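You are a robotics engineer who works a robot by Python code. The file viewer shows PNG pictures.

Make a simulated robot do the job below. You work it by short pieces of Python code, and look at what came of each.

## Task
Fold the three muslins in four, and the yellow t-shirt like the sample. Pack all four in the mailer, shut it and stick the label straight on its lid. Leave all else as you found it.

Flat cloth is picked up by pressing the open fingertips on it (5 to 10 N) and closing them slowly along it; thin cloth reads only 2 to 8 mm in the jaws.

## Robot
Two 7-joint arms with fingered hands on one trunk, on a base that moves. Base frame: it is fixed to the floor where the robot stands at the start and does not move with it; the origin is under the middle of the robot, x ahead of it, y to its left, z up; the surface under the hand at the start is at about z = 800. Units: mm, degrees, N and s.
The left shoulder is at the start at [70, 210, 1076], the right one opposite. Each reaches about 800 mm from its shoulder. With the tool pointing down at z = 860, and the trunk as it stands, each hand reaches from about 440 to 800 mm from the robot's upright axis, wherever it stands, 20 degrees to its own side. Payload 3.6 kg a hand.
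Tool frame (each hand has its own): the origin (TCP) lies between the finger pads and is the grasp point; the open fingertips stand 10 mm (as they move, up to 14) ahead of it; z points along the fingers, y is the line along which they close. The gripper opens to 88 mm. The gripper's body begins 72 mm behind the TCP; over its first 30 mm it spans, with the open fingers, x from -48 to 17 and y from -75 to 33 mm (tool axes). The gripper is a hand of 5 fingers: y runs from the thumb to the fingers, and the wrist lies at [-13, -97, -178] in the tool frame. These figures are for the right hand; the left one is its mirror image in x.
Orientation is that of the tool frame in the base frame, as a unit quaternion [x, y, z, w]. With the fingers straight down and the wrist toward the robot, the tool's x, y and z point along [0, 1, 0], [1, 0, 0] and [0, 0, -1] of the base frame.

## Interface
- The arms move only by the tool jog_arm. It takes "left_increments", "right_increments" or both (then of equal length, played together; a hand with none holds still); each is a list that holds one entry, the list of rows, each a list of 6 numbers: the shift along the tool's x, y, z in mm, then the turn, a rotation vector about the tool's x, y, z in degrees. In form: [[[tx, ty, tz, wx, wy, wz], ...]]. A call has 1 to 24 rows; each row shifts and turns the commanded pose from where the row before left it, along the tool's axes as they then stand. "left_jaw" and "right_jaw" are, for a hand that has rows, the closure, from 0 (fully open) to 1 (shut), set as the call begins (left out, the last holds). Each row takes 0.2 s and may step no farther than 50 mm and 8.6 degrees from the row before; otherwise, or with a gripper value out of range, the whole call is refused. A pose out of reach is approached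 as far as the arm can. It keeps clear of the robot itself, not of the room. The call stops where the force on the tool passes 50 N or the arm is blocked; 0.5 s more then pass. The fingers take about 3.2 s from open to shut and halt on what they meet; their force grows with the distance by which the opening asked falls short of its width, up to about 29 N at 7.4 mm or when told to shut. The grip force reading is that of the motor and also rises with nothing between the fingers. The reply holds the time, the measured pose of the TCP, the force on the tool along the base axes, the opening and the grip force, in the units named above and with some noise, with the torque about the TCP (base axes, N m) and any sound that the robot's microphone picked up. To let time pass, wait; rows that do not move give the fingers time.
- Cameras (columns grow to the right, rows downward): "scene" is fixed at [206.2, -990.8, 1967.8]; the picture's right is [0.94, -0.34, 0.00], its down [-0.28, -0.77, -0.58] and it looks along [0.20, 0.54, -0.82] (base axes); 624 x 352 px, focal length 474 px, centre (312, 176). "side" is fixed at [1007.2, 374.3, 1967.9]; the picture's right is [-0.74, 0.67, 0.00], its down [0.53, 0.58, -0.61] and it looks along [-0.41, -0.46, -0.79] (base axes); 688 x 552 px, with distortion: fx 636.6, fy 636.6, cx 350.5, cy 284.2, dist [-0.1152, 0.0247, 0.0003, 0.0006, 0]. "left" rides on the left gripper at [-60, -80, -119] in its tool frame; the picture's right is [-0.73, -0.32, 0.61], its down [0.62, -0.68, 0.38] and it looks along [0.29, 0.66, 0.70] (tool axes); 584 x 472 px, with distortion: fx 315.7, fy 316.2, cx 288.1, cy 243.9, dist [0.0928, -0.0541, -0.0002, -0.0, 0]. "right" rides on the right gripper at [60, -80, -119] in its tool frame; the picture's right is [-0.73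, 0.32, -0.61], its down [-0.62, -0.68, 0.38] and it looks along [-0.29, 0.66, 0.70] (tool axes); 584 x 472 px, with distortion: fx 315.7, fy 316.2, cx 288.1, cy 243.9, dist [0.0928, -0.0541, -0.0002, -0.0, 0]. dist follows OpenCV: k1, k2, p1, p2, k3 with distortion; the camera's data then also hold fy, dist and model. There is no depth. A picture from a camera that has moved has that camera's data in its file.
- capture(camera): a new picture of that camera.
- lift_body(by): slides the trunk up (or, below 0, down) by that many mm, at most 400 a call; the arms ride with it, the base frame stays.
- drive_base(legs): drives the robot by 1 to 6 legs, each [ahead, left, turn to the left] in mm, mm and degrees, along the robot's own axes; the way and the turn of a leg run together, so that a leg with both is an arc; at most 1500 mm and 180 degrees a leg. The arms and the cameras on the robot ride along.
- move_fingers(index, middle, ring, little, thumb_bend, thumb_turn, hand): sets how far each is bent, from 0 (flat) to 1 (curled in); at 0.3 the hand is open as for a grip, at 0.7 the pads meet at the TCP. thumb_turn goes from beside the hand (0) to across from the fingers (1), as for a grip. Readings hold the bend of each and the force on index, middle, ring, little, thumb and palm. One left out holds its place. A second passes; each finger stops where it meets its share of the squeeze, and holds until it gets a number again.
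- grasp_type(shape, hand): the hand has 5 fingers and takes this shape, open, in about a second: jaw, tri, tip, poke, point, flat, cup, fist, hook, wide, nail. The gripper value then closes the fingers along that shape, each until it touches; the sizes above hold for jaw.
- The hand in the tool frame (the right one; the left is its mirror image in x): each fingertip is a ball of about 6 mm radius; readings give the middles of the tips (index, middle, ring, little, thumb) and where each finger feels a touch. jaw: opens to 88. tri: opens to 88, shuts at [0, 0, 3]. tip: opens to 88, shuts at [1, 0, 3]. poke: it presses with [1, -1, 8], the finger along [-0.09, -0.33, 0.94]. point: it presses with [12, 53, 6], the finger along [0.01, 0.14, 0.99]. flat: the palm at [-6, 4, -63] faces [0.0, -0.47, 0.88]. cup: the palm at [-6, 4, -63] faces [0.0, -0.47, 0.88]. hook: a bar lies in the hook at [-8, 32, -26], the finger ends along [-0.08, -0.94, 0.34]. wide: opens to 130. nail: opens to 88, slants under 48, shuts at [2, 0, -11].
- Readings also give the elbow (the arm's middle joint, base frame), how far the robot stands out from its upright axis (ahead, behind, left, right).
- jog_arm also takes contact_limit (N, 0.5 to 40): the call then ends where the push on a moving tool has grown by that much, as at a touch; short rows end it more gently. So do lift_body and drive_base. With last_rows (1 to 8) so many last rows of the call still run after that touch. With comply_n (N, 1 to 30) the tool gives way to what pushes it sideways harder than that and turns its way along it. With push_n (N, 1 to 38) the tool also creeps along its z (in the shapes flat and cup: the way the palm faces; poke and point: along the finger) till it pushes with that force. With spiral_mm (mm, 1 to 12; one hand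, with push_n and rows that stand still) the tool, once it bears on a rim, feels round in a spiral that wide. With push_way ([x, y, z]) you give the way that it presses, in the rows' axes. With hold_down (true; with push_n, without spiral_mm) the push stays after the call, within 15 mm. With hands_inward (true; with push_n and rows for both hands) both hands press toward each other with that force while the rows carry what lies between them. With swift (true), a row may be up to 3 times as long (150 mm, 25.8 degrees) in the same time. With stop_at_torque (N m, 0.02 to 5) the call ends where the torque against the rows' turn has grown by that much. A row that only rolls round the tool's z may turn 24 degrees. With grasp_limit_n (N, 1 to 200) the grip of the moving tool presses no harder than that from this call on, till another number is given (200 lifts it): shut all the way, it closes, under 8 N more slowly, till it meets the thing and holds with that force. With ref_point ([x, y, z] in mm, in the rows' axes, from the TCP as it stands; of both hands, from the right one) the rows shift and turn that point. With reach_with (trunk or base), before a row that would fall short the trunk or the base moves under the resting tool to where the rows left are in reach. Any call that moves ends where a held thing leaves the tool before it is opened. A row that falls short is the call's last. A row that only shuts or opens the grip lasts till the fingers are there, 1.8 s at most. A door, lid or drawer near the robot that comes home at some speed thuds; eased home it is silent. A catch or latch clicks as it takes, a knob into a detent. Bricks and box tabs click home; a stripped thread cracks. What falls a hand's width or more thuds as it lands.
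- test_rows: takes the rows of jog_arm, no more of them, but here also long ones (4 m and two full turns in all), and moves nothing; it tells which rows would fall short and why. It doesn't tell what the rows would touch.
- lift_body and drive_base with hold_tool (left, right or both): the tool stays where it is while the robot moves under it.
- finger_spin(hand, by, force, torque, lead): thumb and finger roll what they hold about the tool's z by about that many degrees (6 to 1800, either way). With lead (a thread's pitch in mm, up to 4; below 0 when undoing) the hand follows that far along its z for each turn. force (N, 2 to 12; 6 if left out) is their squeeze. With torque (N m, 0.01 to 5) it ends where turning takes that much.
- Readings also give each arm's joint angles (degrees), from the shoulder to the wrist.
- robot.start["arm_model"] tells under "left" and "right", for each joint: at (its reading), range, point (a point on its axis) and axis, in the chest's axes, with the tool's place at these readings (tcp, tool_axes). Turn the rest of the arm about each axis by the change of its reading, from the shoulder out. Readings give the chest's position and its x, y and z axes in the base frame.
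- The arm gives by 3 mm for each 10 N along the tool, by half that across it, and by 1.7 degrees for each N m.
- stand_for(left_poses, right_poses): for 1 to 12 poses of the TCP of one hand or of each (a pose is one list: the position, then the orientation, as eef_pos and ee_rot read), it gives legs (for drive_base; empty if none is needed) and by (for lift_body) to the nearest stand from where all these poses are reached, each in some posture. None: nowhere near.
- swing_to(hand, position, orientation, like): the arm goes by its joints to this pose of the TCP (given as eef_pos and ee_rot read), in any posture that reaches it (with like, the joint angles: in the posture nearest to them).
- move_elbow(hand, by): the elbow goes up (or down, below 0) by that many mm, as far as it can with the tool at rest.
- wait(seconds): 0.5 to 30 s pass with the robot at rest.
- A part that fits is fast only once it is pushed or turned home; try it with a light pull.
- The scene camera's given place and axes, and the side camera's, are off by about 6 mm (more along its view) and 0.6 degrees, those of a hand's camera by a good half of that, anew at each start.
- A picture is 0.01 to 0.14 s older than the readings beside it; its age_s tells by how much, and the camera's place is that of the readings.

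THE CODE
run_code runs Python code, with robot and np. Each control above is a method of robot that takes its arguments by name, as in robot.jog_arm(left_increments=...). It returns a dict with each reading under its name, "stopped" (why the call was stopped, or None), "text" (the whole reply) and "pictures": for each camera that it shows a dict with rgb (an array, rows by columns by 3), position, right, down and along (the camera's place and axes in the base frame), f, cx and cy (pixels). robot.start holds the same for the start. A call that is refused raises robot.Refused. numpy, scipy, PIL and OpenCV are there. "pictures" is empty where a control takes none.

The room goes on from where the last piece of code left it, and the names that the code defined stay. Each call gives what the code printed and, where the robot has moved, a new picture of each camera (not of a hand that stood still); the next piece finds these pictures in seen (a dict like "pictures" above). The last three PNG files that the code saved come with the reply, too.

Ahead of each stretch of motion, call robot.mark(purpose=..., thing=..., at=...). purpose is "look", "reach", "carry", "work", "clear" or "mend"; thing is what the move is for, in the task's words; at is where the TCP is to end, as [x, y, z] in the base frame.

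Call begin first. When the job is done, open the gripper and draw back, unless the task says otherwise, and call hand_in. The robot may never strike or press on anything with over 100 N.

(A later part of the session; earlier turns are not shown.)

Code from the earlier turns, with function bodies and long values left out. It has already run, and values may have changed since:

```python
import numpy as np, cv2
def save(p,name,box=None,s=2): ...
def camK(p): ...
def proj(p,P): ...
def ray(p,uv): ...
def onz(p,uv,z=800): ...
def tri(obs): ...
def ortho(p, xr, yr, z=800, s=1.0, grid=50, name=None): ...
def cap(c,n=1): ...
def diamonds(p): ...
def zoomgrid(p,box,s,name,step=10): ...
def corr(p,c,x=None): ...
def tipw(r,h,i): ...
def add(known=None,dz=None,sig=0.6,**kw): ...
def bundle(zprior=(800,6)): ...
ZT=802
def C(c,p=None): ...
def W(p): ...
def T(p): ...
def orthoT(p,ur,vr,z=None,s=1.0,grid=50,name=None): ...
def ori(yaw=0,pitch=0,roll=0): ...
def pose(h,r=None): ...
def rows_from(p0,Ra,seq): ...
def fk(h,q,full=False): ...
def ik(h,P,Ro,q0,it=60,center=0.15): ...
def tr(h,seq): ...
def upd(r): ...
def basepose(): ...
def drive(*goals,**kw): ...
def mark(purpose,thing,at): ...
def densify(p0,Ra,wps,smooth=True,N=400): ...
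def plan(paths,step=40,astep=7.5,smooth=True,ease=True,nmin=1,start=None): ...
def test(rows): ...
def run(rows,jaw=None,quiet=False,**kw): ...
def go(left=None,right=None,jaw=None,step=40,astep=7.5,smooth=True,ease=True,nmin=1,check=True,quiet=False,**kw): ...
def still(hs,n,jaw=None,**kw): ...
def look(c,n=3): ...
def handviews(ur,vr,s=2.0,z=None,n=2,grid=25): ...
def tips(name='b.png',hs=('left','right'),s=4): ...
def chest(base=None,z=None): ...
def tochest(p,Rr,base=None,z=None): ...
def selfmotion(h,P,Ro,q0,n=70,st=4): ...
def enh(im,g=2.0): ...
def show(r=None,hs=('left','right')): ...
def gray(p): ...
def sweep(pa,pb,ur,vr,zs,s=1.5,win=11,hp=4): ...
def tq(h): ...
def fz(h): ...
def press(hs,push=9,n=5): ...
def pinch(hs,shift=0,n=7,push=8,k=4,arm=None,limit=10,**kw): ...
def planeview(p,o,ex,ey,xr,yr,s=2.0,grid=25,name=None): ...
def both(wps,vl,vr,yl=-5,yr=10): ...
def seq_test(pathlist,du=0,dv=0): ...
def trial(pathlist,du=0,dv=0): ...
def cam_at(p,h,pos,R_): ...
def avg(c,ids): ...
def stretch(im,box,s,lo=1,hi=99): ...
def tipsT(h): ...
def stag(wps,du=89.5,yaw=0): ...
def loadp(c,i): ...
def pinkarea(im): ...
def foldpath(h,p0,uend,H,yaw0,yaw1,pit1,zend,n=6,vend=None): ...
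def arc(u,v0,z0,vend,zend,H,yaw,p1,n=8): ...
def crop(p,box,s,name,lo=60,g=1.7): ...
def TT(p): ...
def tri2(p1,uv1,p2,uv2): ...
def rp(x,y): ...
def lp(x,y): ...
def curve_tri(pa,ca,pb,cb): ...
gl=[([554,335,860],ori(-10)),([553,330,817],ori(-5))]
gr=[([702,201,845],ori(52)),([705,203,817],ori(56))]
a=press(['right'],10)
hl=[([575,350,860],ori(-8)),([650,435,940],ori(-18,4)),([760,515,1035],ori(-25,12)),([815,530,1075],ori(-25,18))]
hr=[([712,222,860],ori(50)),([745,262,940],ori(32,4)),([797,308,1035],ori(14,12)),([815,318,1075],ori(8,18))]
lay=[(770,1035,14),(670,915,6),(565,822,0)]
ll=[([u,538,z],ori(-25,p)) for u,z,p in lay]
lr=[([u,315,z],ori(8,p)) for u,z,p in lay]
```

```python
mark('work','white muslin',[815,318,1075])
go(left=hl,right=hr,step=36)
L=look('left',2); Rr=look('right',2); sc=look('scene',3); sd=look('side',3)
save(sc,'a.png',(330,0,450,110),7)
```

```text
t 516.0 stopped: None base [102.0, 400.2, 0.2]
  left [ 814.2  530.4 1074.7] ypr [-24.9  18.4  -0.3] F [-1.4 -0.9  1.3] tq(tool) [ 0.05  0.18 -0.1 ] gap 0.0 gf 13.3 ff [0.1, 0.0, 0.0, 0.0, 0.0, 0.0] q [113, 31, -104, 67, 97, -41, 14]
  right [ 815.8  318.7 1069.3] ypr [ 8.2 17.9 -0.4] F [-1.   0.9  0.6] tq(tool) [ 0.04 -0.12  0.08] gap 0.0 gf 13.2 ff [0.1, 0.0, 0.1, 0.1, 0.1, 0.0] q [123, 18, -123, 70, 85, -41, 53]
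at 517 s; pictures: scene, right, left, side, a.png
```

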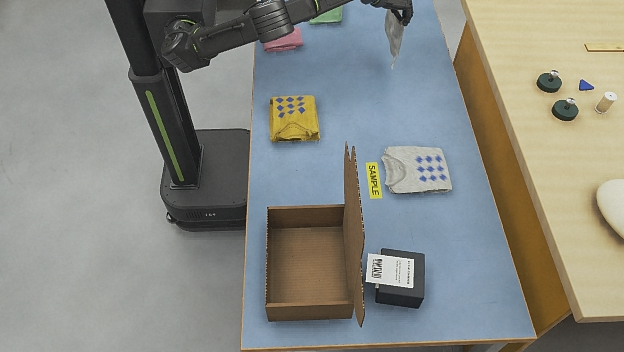

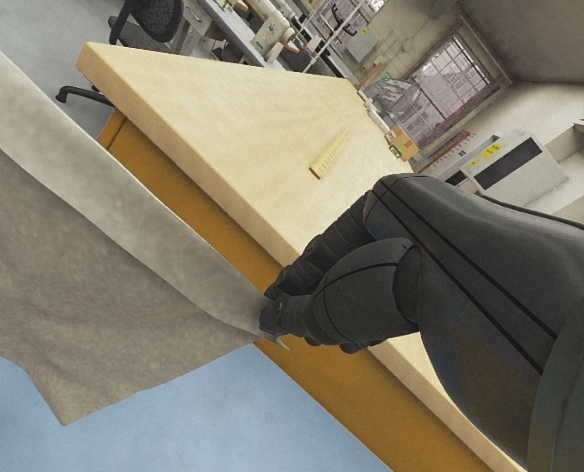

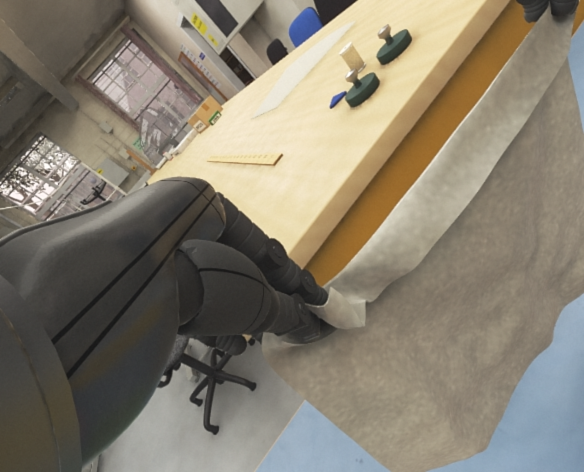

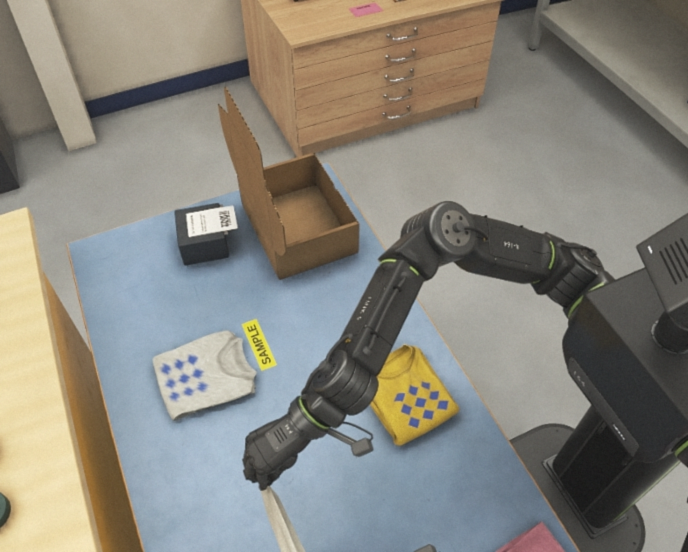

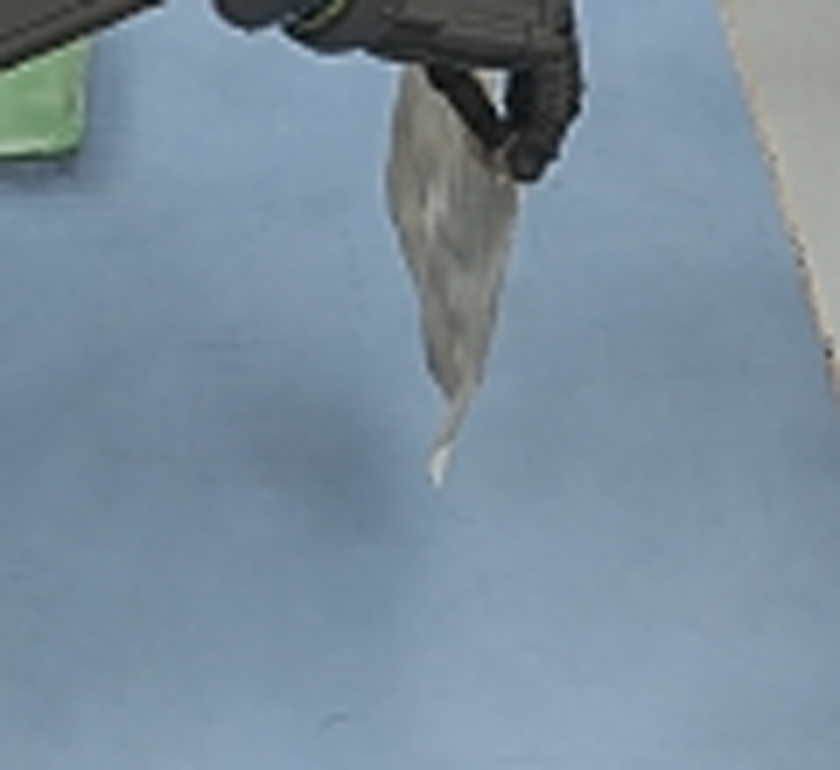

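```python
lay=[(775,1045,15),(725,980,10),(660,900,5),(590,835,1),(560,820,0)]
ll=[([u,534,z],ori(-25,p)) for u,z,p in lay]; lr=[([u,318,z],ori(8,p)) for u,z,p in lay]
go(left=ll,right=lr,step=34)
sc=look('scene',3)
orthoT(sc,(500,860),(260,600),ZT+2,2.6,25,'a.png')
tips()
```

```text
t 525.1 stopped: None base [101.9, 400.2, 0.2]
  left [560.1 534.6 820.1] ypr [-24.7  -0.1   0. ] F [-1.3 -2.   0.4] tq(tool) [-0.09  0.07 -0.07] gap 0.0 gf 13.2 ff [0.1, 0.0, 0.2, 0.0, 0.0, 0.0] q [103, 52, -121, 128, 46, -50, 69]
  right [559.3 318.6 820.7] ypr [7.8 0.1 0.2] F [-1.4  2.   0.3] tq(tool) [-0.13 -0.06  0.03] gap 0.0 gf 12.7 ff [0.0, 0.0, 0.1, 0.1, 0.1, 0.0] q [108, 34, -125, 127, 44, -63, 102]
at 525 s; pictures: scene, right, left, side, a.png, b.png
```

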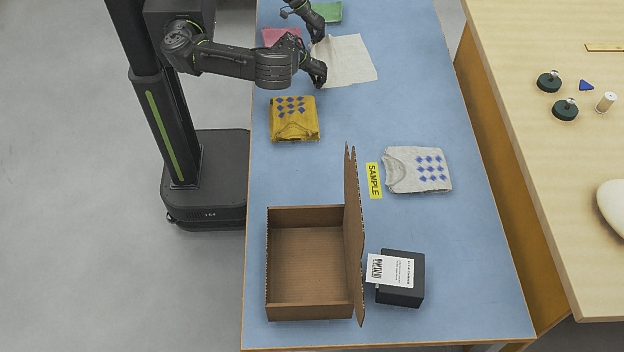

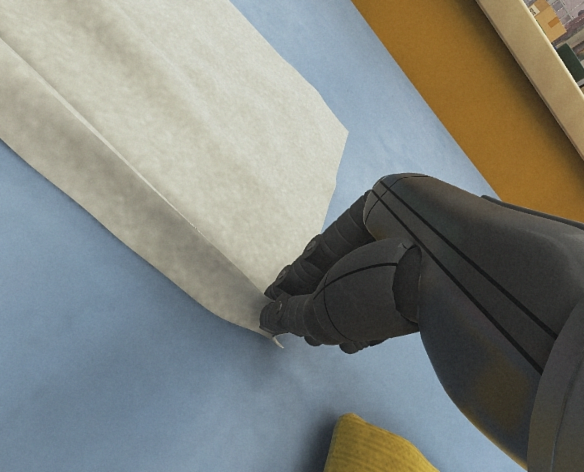

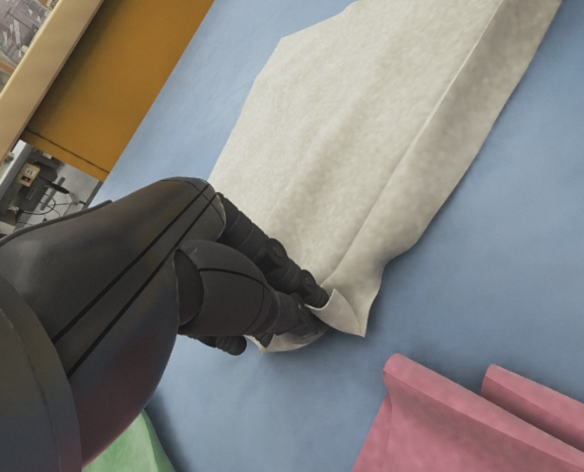

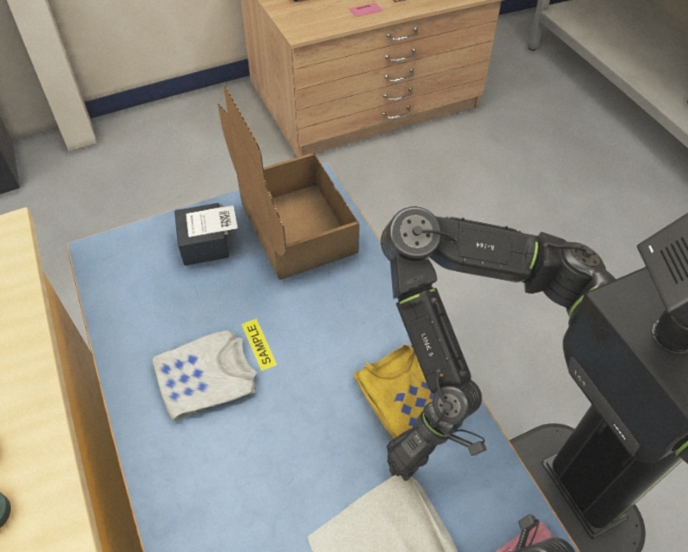

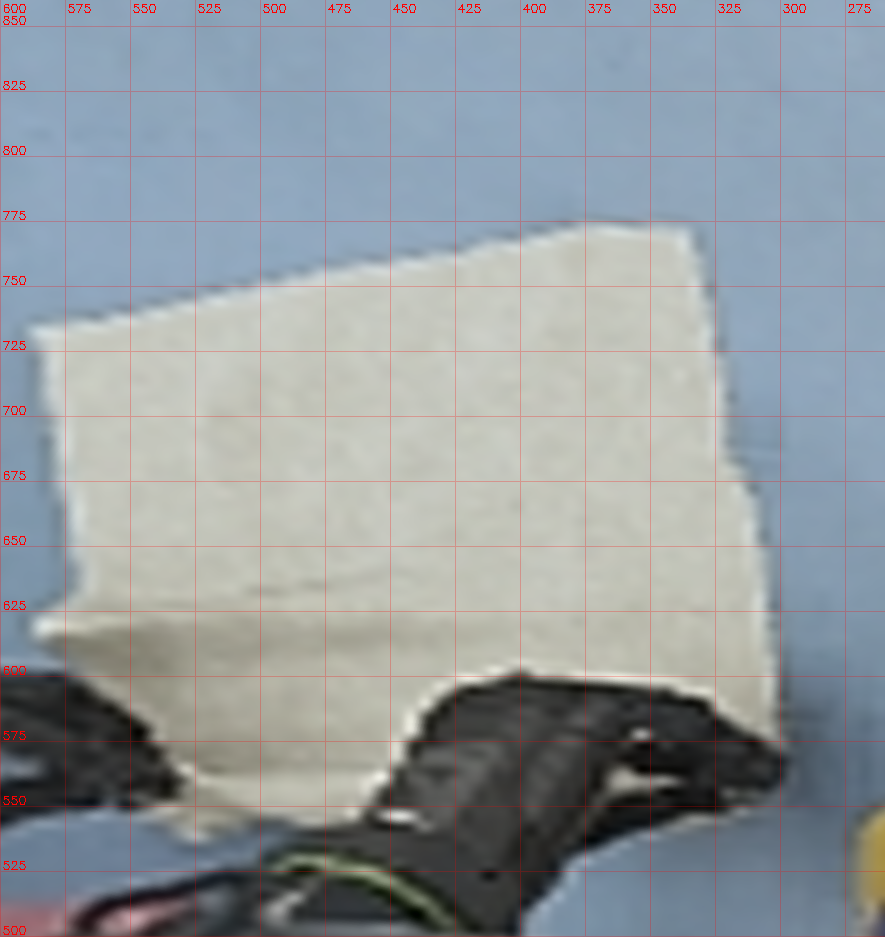

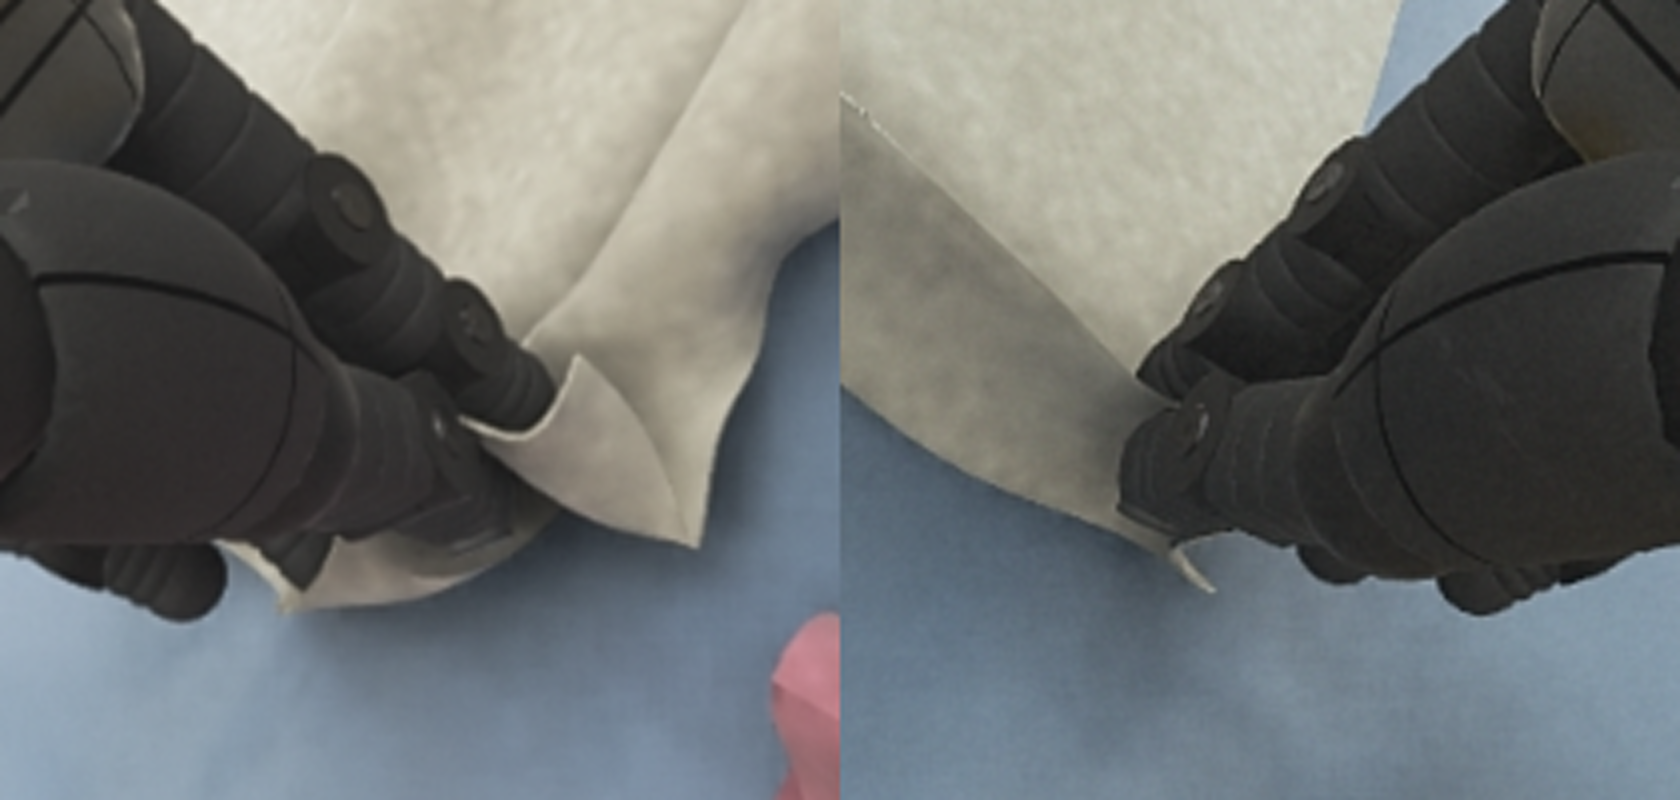

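```python
mark('clear','white muslin',[640,320,880])
go(left=[([556,534,814.5],ori(-22))],right=[([558,320,814],ori(8))],step=5,quiet=True)
still(['left','right'],6,jaw=0.53,quiet=True)
go(left=[([552,535,845],ori(-18)),([610,555,900],ori(0))],right=[([555,320,845],ori(8)),([640,325,900],ori(10))],step=30)
sc=look('scene',4)
orthoT(sc,(490,810),(270,620),ZT+2,2.6,25,'b.png')
handviews((490,810),(270,620),2.3)
```

```text
t 530.2 stopped: None base [101.9, 400.2, 0.2]
  left [609.9 554.5 900.4] ypr [ 0.1  0.  -0.2] F [-1.4  0.1  0.6] tq(tool) [-0.12 -0.    0.01] gap 40.2 gf 0.2 ff [0.0, 0.1, 0.0, 0.0, 0.1, 0.1] q [111, 48, -114, 122, 60, -67, 82]
  right [640.3 325.1 900.2] ypr [10.1 -0.3  0.1] F [-0.9  0.8 -0.6] tq(tool) [-0.13 -0.12  0.07] gap 40.9 gf 0.2 ff [0.0, 0.0, 0.0, 0.0, 0.1, 0.1] q [115, 32, -120, 111, 66, -55, 79]
at 530 s; pictures: scene, right, left, side, b.png, a.png
```

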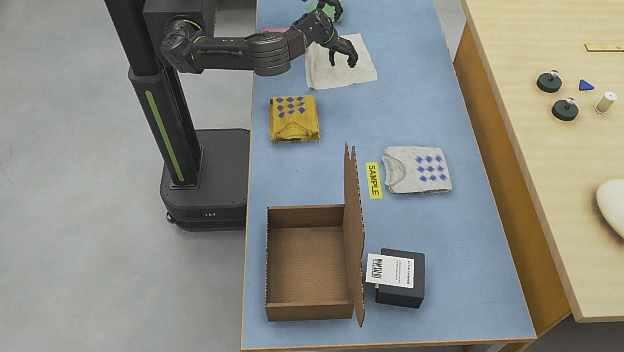

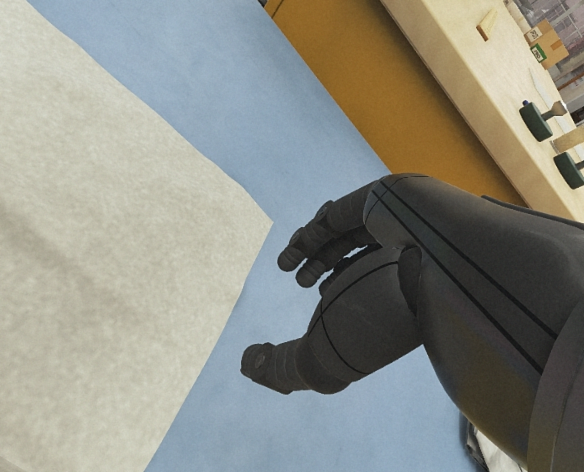

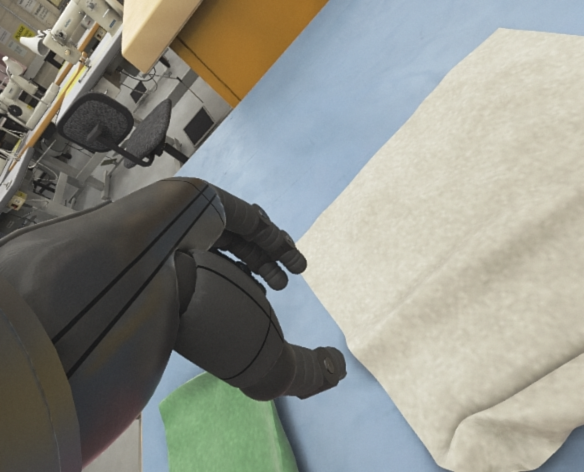

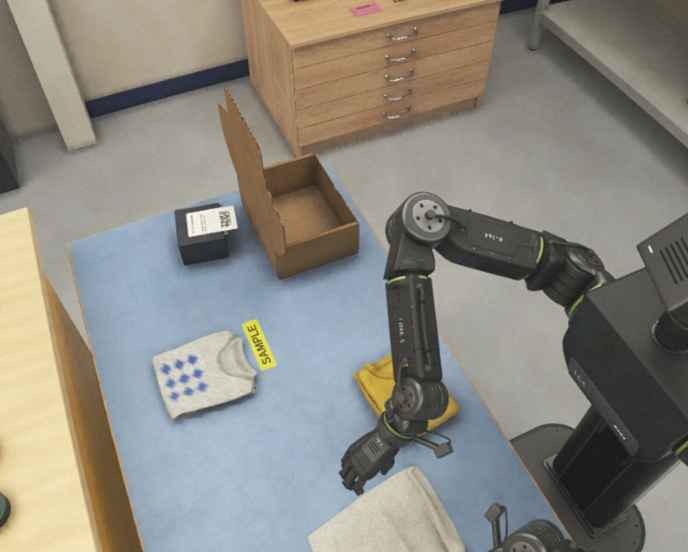

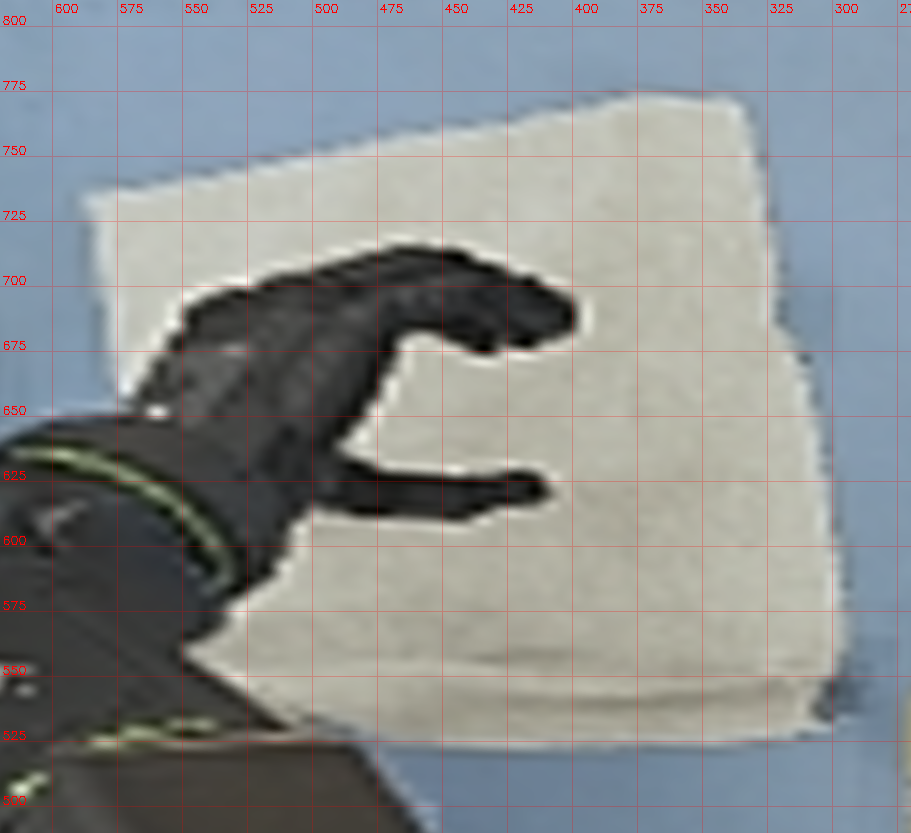

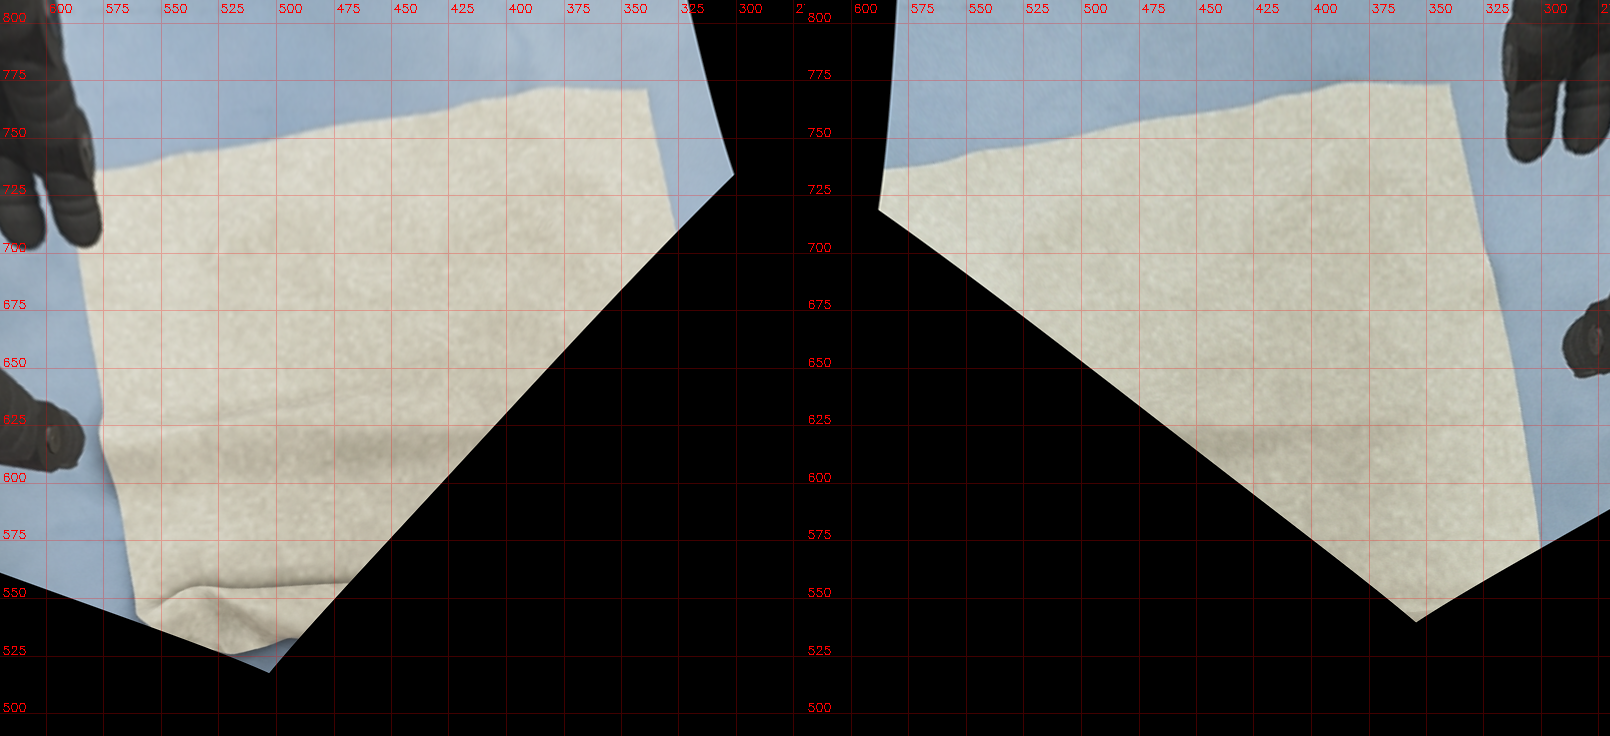

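```python
mark('reach','white muslin',[646,331,811])
go(left=[([611,553,850],ori(7)),([611,553,817],ori(8))],right=[([646,331,850],ori(10)),([646,331,817],ori(10))],jaw=0.60,step=28,quiet=True)
a=press(['left','right'],10)
pinch(['left','right'],shift=0,push=10,n=10,limit=13,arm=a)
tips()
```

```text
t 533.4 stopped: None base [102.0, 400.2, 0.2]
  left [611.1 552.9 809.9] ypr [7.7 0.1 0.1] F [-0.6  1.3 10.9] tq(tool) [ 0.18 -0.08  0.03] gap 36.0 gf 0.0 ff [0.0, 0.1, 0.1, 0.1, 0.1, 0.1] q [100, 43, -119, 118, 46, -67, 98]
  right [645.4 331.8 811. ] ypr [9.9 0.2 0.2] F [ 0.1  1.1 10.6] tq(tool) [ 0.04 -0.15  0.01] gap 34.3 gf 0.1 ff [0.0, 0.0, 0.0, 0.1, 0.0, 0.1] q [104, 29, -123, 106, 51, -51, 88]
left push 10.4 arm toward fingers -18.6 half span 24.0
right push 10.8 arm toward fingers -17.6 half span 23.1
t 536.0 stopped: None base [101.9, 400.2, 0.2]
  left [611.4 552.9 809.8] ypr [8.1 0.1 0.1] F [ 1.1 -1.1 10.2] tq(tool) [-0.    0.09  0.02] gap 1.8 gf 13.2 ff [0.0, 0.0, 0.0, 0.0, 0.0, 0.0] q [100, 43, -118, 118, 46, -67, 98]
  right [645.3 331.5 810.6] ypr [9.8 0.2 0.2] F [-1.8  1.3 11.1] tq(tool) [-0.12 -0.14  0.06] gap 0.0 gf 13.0 ff [0.0, 0.0, 0.1, 0.1, 0.1, 0.1] q [104, 29, -123, 106, 52, -51, 88]
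at 537 s; pictures: scene, right, left, side, b.png
```

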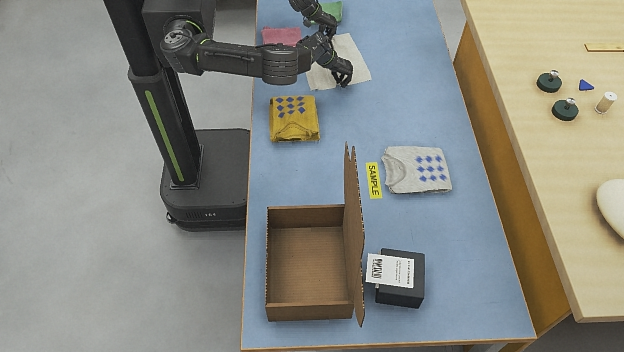

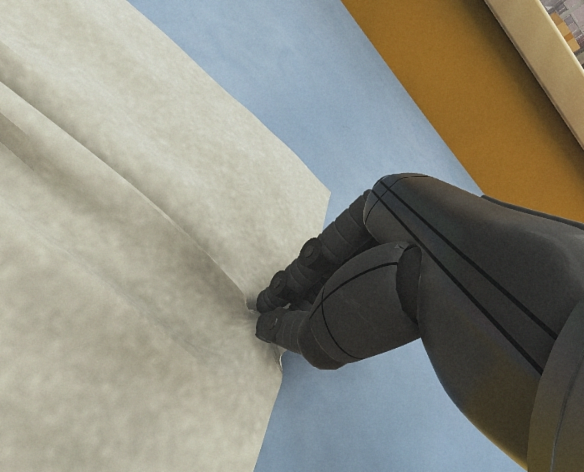

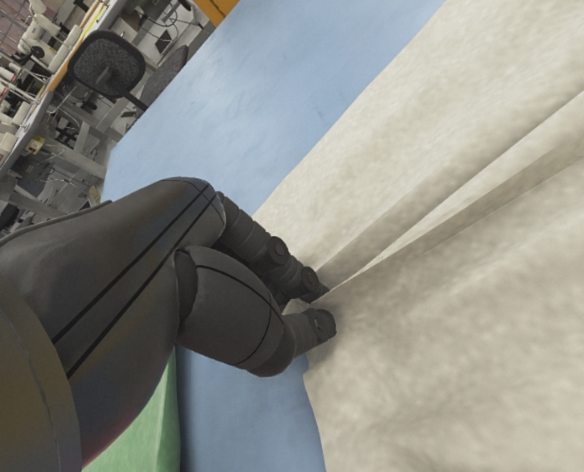

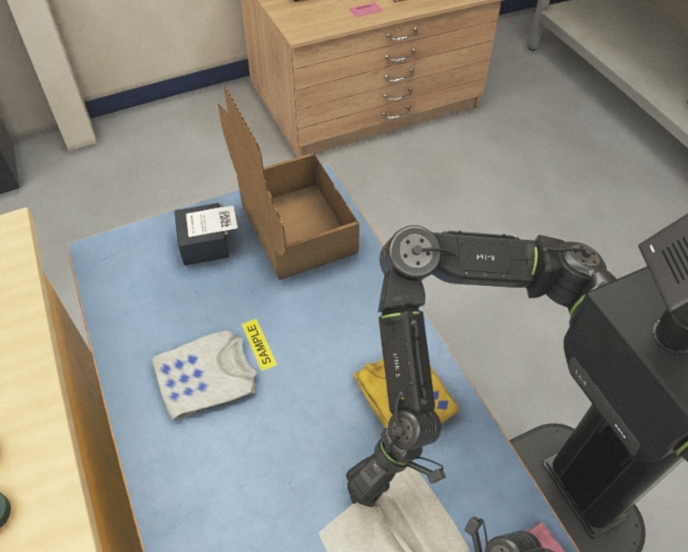

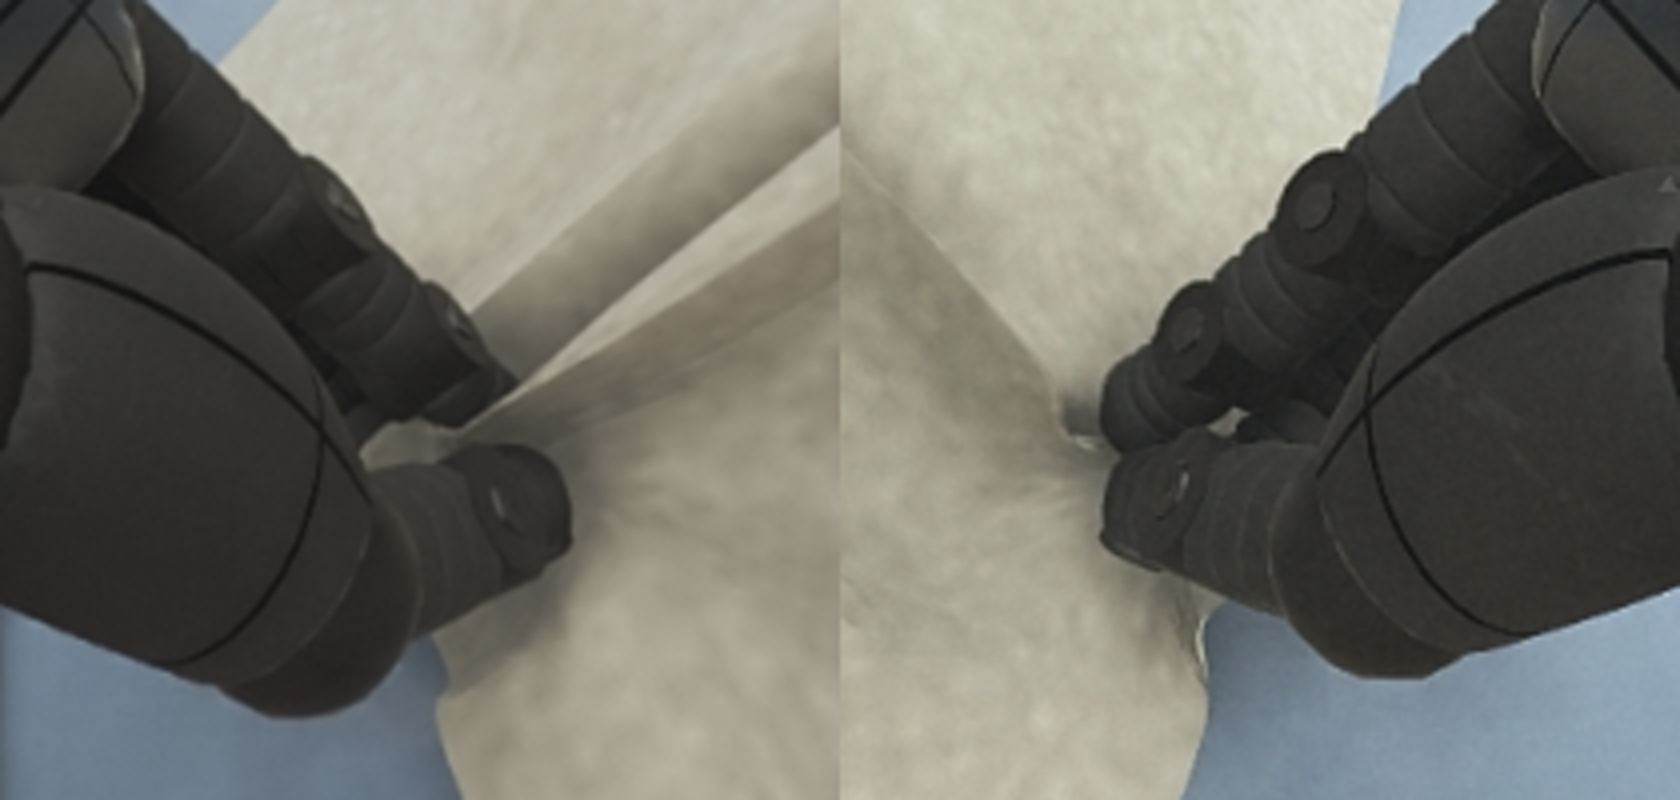

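```python
mark('work','white muslin',[585,332,950])
go(left=[([608,553,860],ori(6)),([585,555,950],ori(-2))],right=[([636,331,860],ori(8)),([585,332,950],ori(3))],step=30)
L=look('left',2); Rr=look('right',2); sc=look('scene',3); sd=look('side',3)
save(sc,'a.png',(280,0,400,110),7); save(sd,'b.png',(300,420,480,552),5)
```

```text
t 538.7 stopped: None base [101.9, 400.2, 0.2]
  left [584.9 554.8 945.9] ypr [-2.  -0.1 -0.2] F [-0.2 -1.4 -0.1] tq(tool) [0.   0.03 0.01] gap 0.0 gf 12.9 ff [0.0, 0.0, 0.0, 0.0, 0.1, 0.1] q [117, 51, -111, 126, 68, -70, 78]
  right [586.1 332.  946.2] ypr [ 3.4 -0.4  0. ] F [-0.3  2.1 -0.1] tq(tool) [-0.05 -0.1   0.08] gap 0.0 gf 13.0 ff [0.1, 0.0, 0.0, 0.0, 0.0, 0.1] q [122, 33, -116, 121, 71, -66, 90]
at 540 s; pictures: scene, right, left, side, a.png, b.png
```

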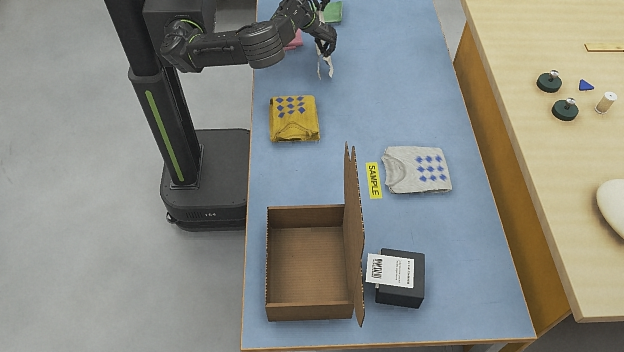

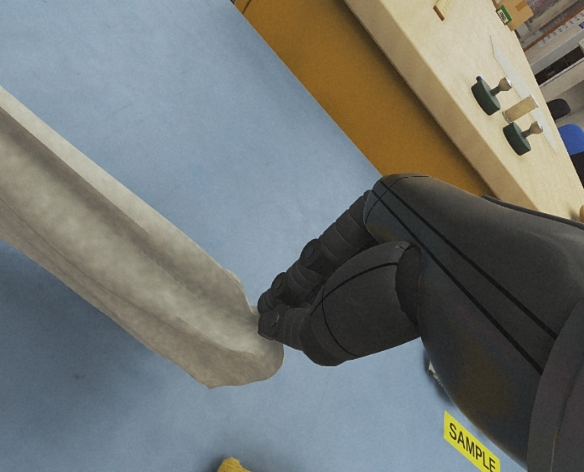

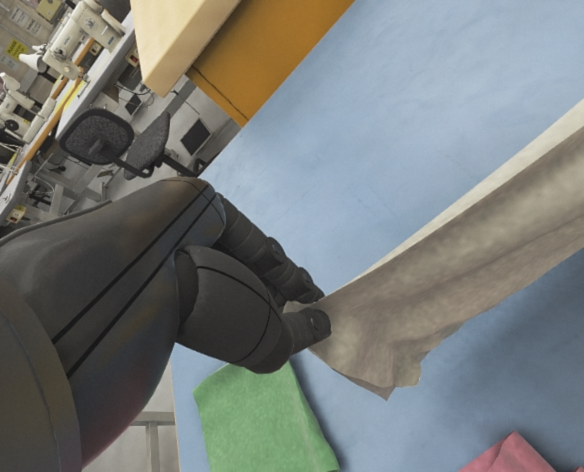

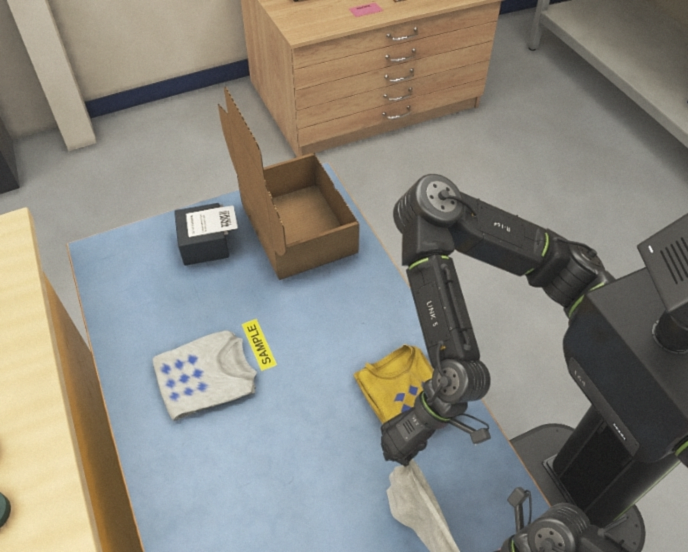

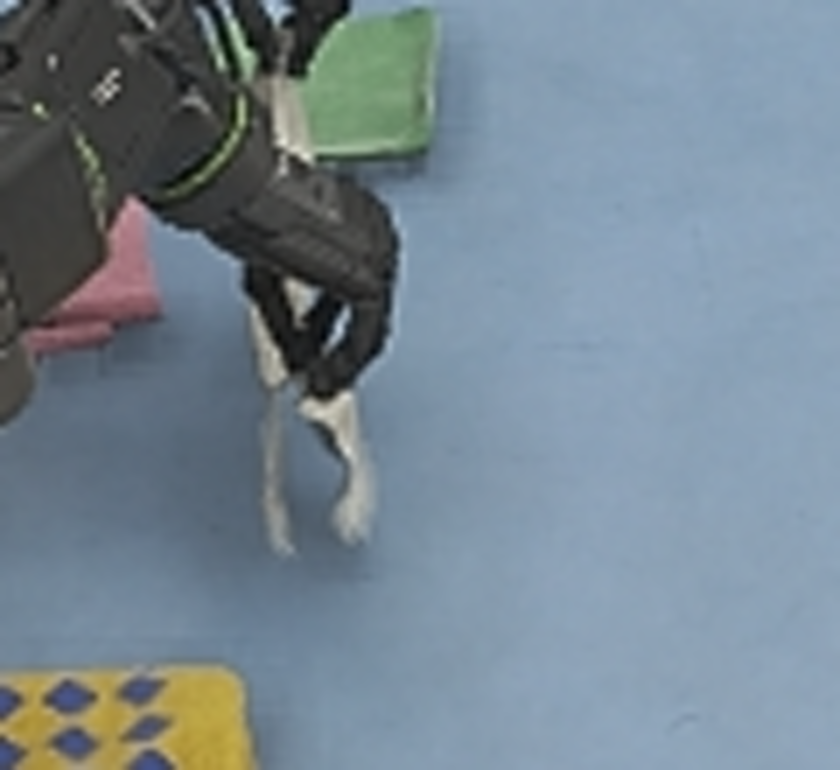

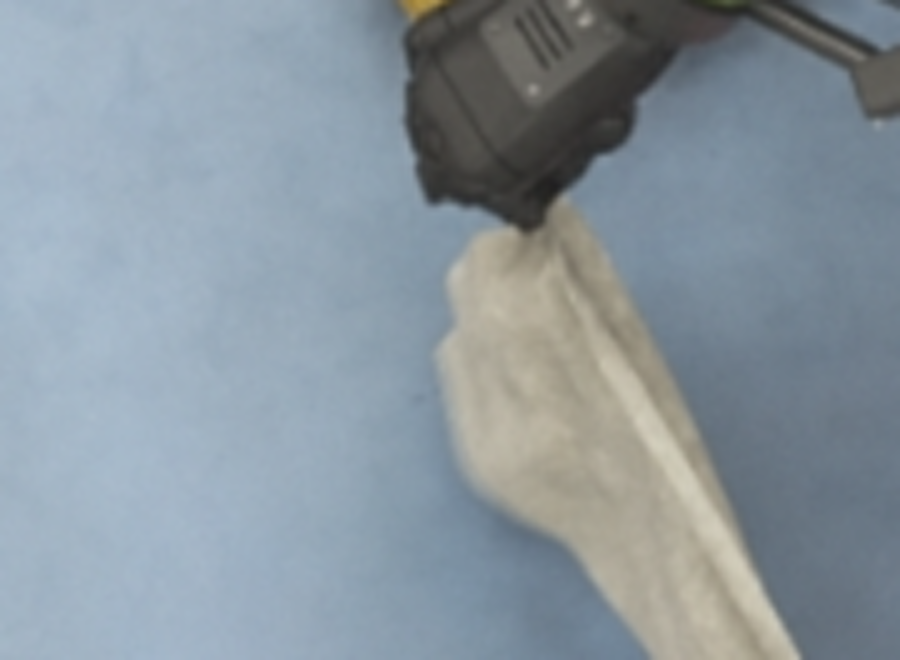

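```python
sw=[(628,928,0),(690,872,-4),(742,821,-10)]
sl=[([u,555,z],ori(-2,p)) for u,z,p in sw]; sr=[([u,332,z],ori(3,p)) for u,z,p in sw]
tl=[([760,555,821],ori(-2,-6))]; tr_=[([760,332,821],ori(3,-6))]
trial([{'left':sl,'right':sr},{'left':tl,'right':tr_}])
rows=plan({'left':sl,'right':sr},step=42,ease=False)
print(np.round(rows['right'],1))
```

```text
every row is in reach
left fingertips at the last pose, as now bent (base frame): [[892.0, 294.0, 817.0], [891.0, 309.0, 819.0], [899.0, 322.0, 820.0], [905.0, 332.0, 831.0], [882.0, 301.0, 820.0]]
right fingertips at the last pose, as now bent (base frame): [[823.0, 92.0, 819.0], [821.0, 76.0, 818.0], [818.0, 64.0, 821.0], [816.0, 51.0, 830.0], [816.0, 88.0, 819.0]]
[[-2.1 36.5 14.9 -0.4 -0.   0.4]
 [-1.7 32.2 24.5  1.7 -0.   0. ]
 [-1.5 29.9 27.6  1.8  0.   0. ]
 [-1.5 31.1 26.3  3.  -0.  -0. ]
 [-1.5 31.9 25.3  3.5 -0.   0. ]]
at 540 s; pictures: scene, side
```

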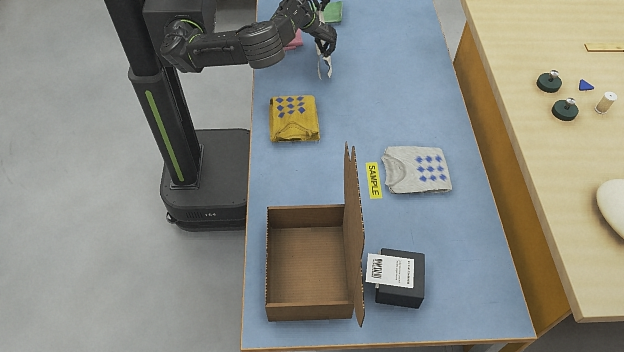

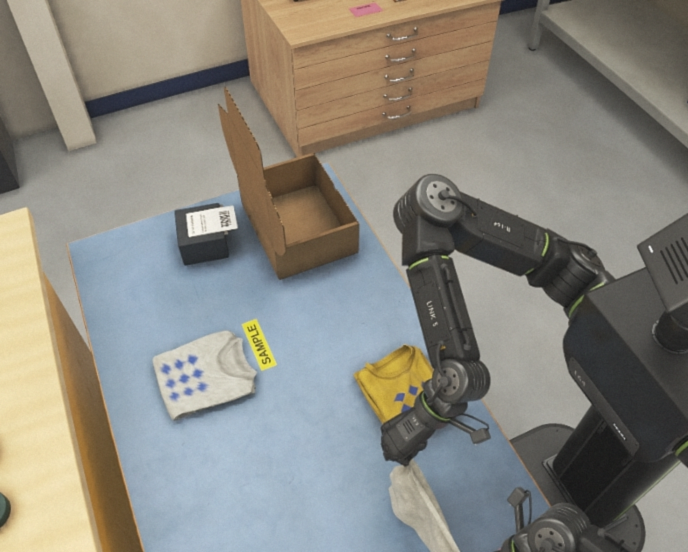

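```python
mark('work','white muslin',[742,332,821])
run(rows)
sc=look('scene',3); sd=look('side',3)
save(sc,'a.png',(290,10,410,120),7); save(sd,'b.png',(280,420,460,552),5)
```

```text
t 542.0 stopped: None base [101.9, 400.2, 0.2]
  left [741.7 555.5 820.8] ypr [ -2.1 -10.2   0.3] F [-0.6 -1.7  0.2] tq(tool) [-0.03 -0.02  0.02] gap 0.0 gf 13.3 ff [0.0, 0.1, 0.0, 0.1, 0.0, 0.0] q [96, 29, -112, 75, 79, -54, 50]
  right [741.6 331.5 820.4] ypr [  2.8 -10.1  -0.1] F [-1.   2.8  0.2] tq(tool) [-0.15 -0.13  0.06] gap 0.0 gf 12.8 ff [0.0, 0.0, 0.1, 0.0, 0.0, 0.1] q [98, 17, -117, 70, 82, -53, 58]
at 542 s; pictures: scene, right, left, side, a.png, b.png
```

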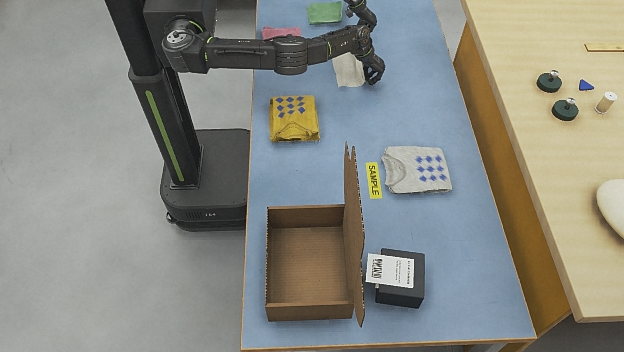

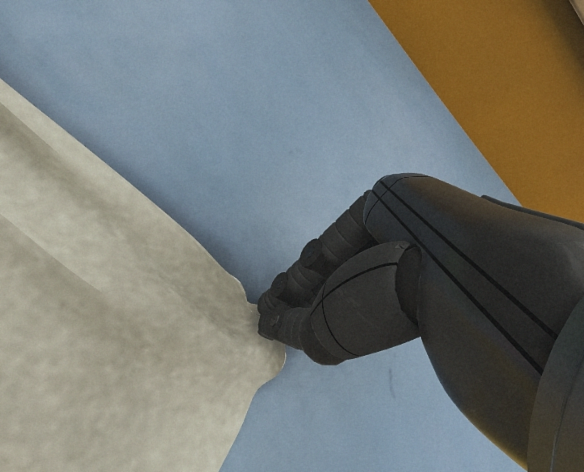

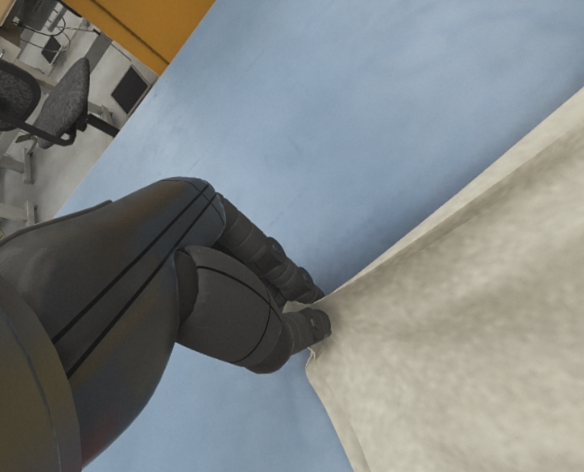

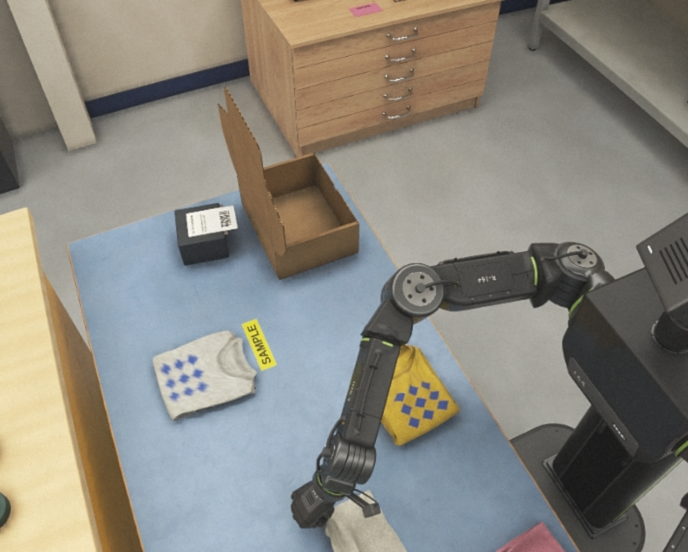

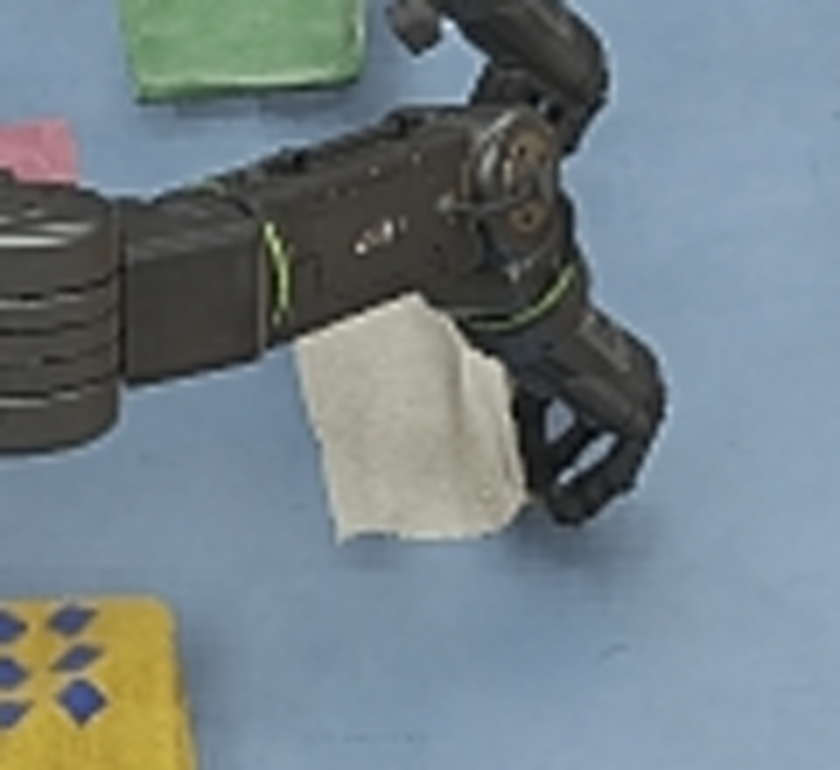

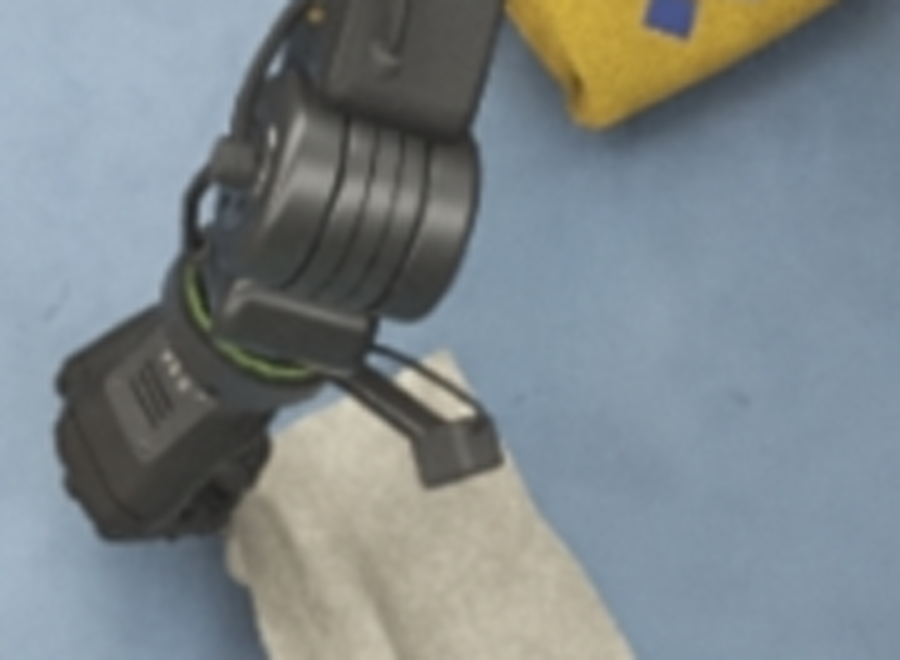

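```python
mark('clear','white muslin',[690,340,900])
go(left=tl,right=tr_,jaw=0.64,step=4,ease=False,quiet=True)
go(left=[([762,555,850],ori(-6,-3)),([735,545,915],ori(-55))],right=[([762,332,850],ori(6,-3)),([660,345,915],ori(55))],step=32)
sc=look('scene',4)
orthoT(sc,(590,800),(280,610),ZT+2,2.8,25,'b.png')
handviews((590,800),(280,610),2.4)
```

```text
t 546.2 stopped: None base [102.0, 400.2, 0.2]
  left [734.8 546.  915.3] ypr [-54.8   0.6   0.1] F [-0.7  0.1  0.1] tq(tool) [-0.02  0.04 -0.02] gap 31.8 gf 0.1 ff [0.0, 0.0, 0.0, 0.0, 0.1, 0.0] q [95, 38, -95, 73, 109, -54, -25]
  right [659.7 344.9 914.1] ypr [55.   0.4 -0.1] F [-0.8  0.5 -0.1] tq(tool) [-0.01 -0.11  0.04] gap 32.2 gf 0.1 ff [0.0, 0.0, 0.0, 0.0, 0.0, 0.1] q [104, 37, -106, 96, 98, -44, 3]
at 546 s; pictures: scene, right, left, side, b.png, a.png
```

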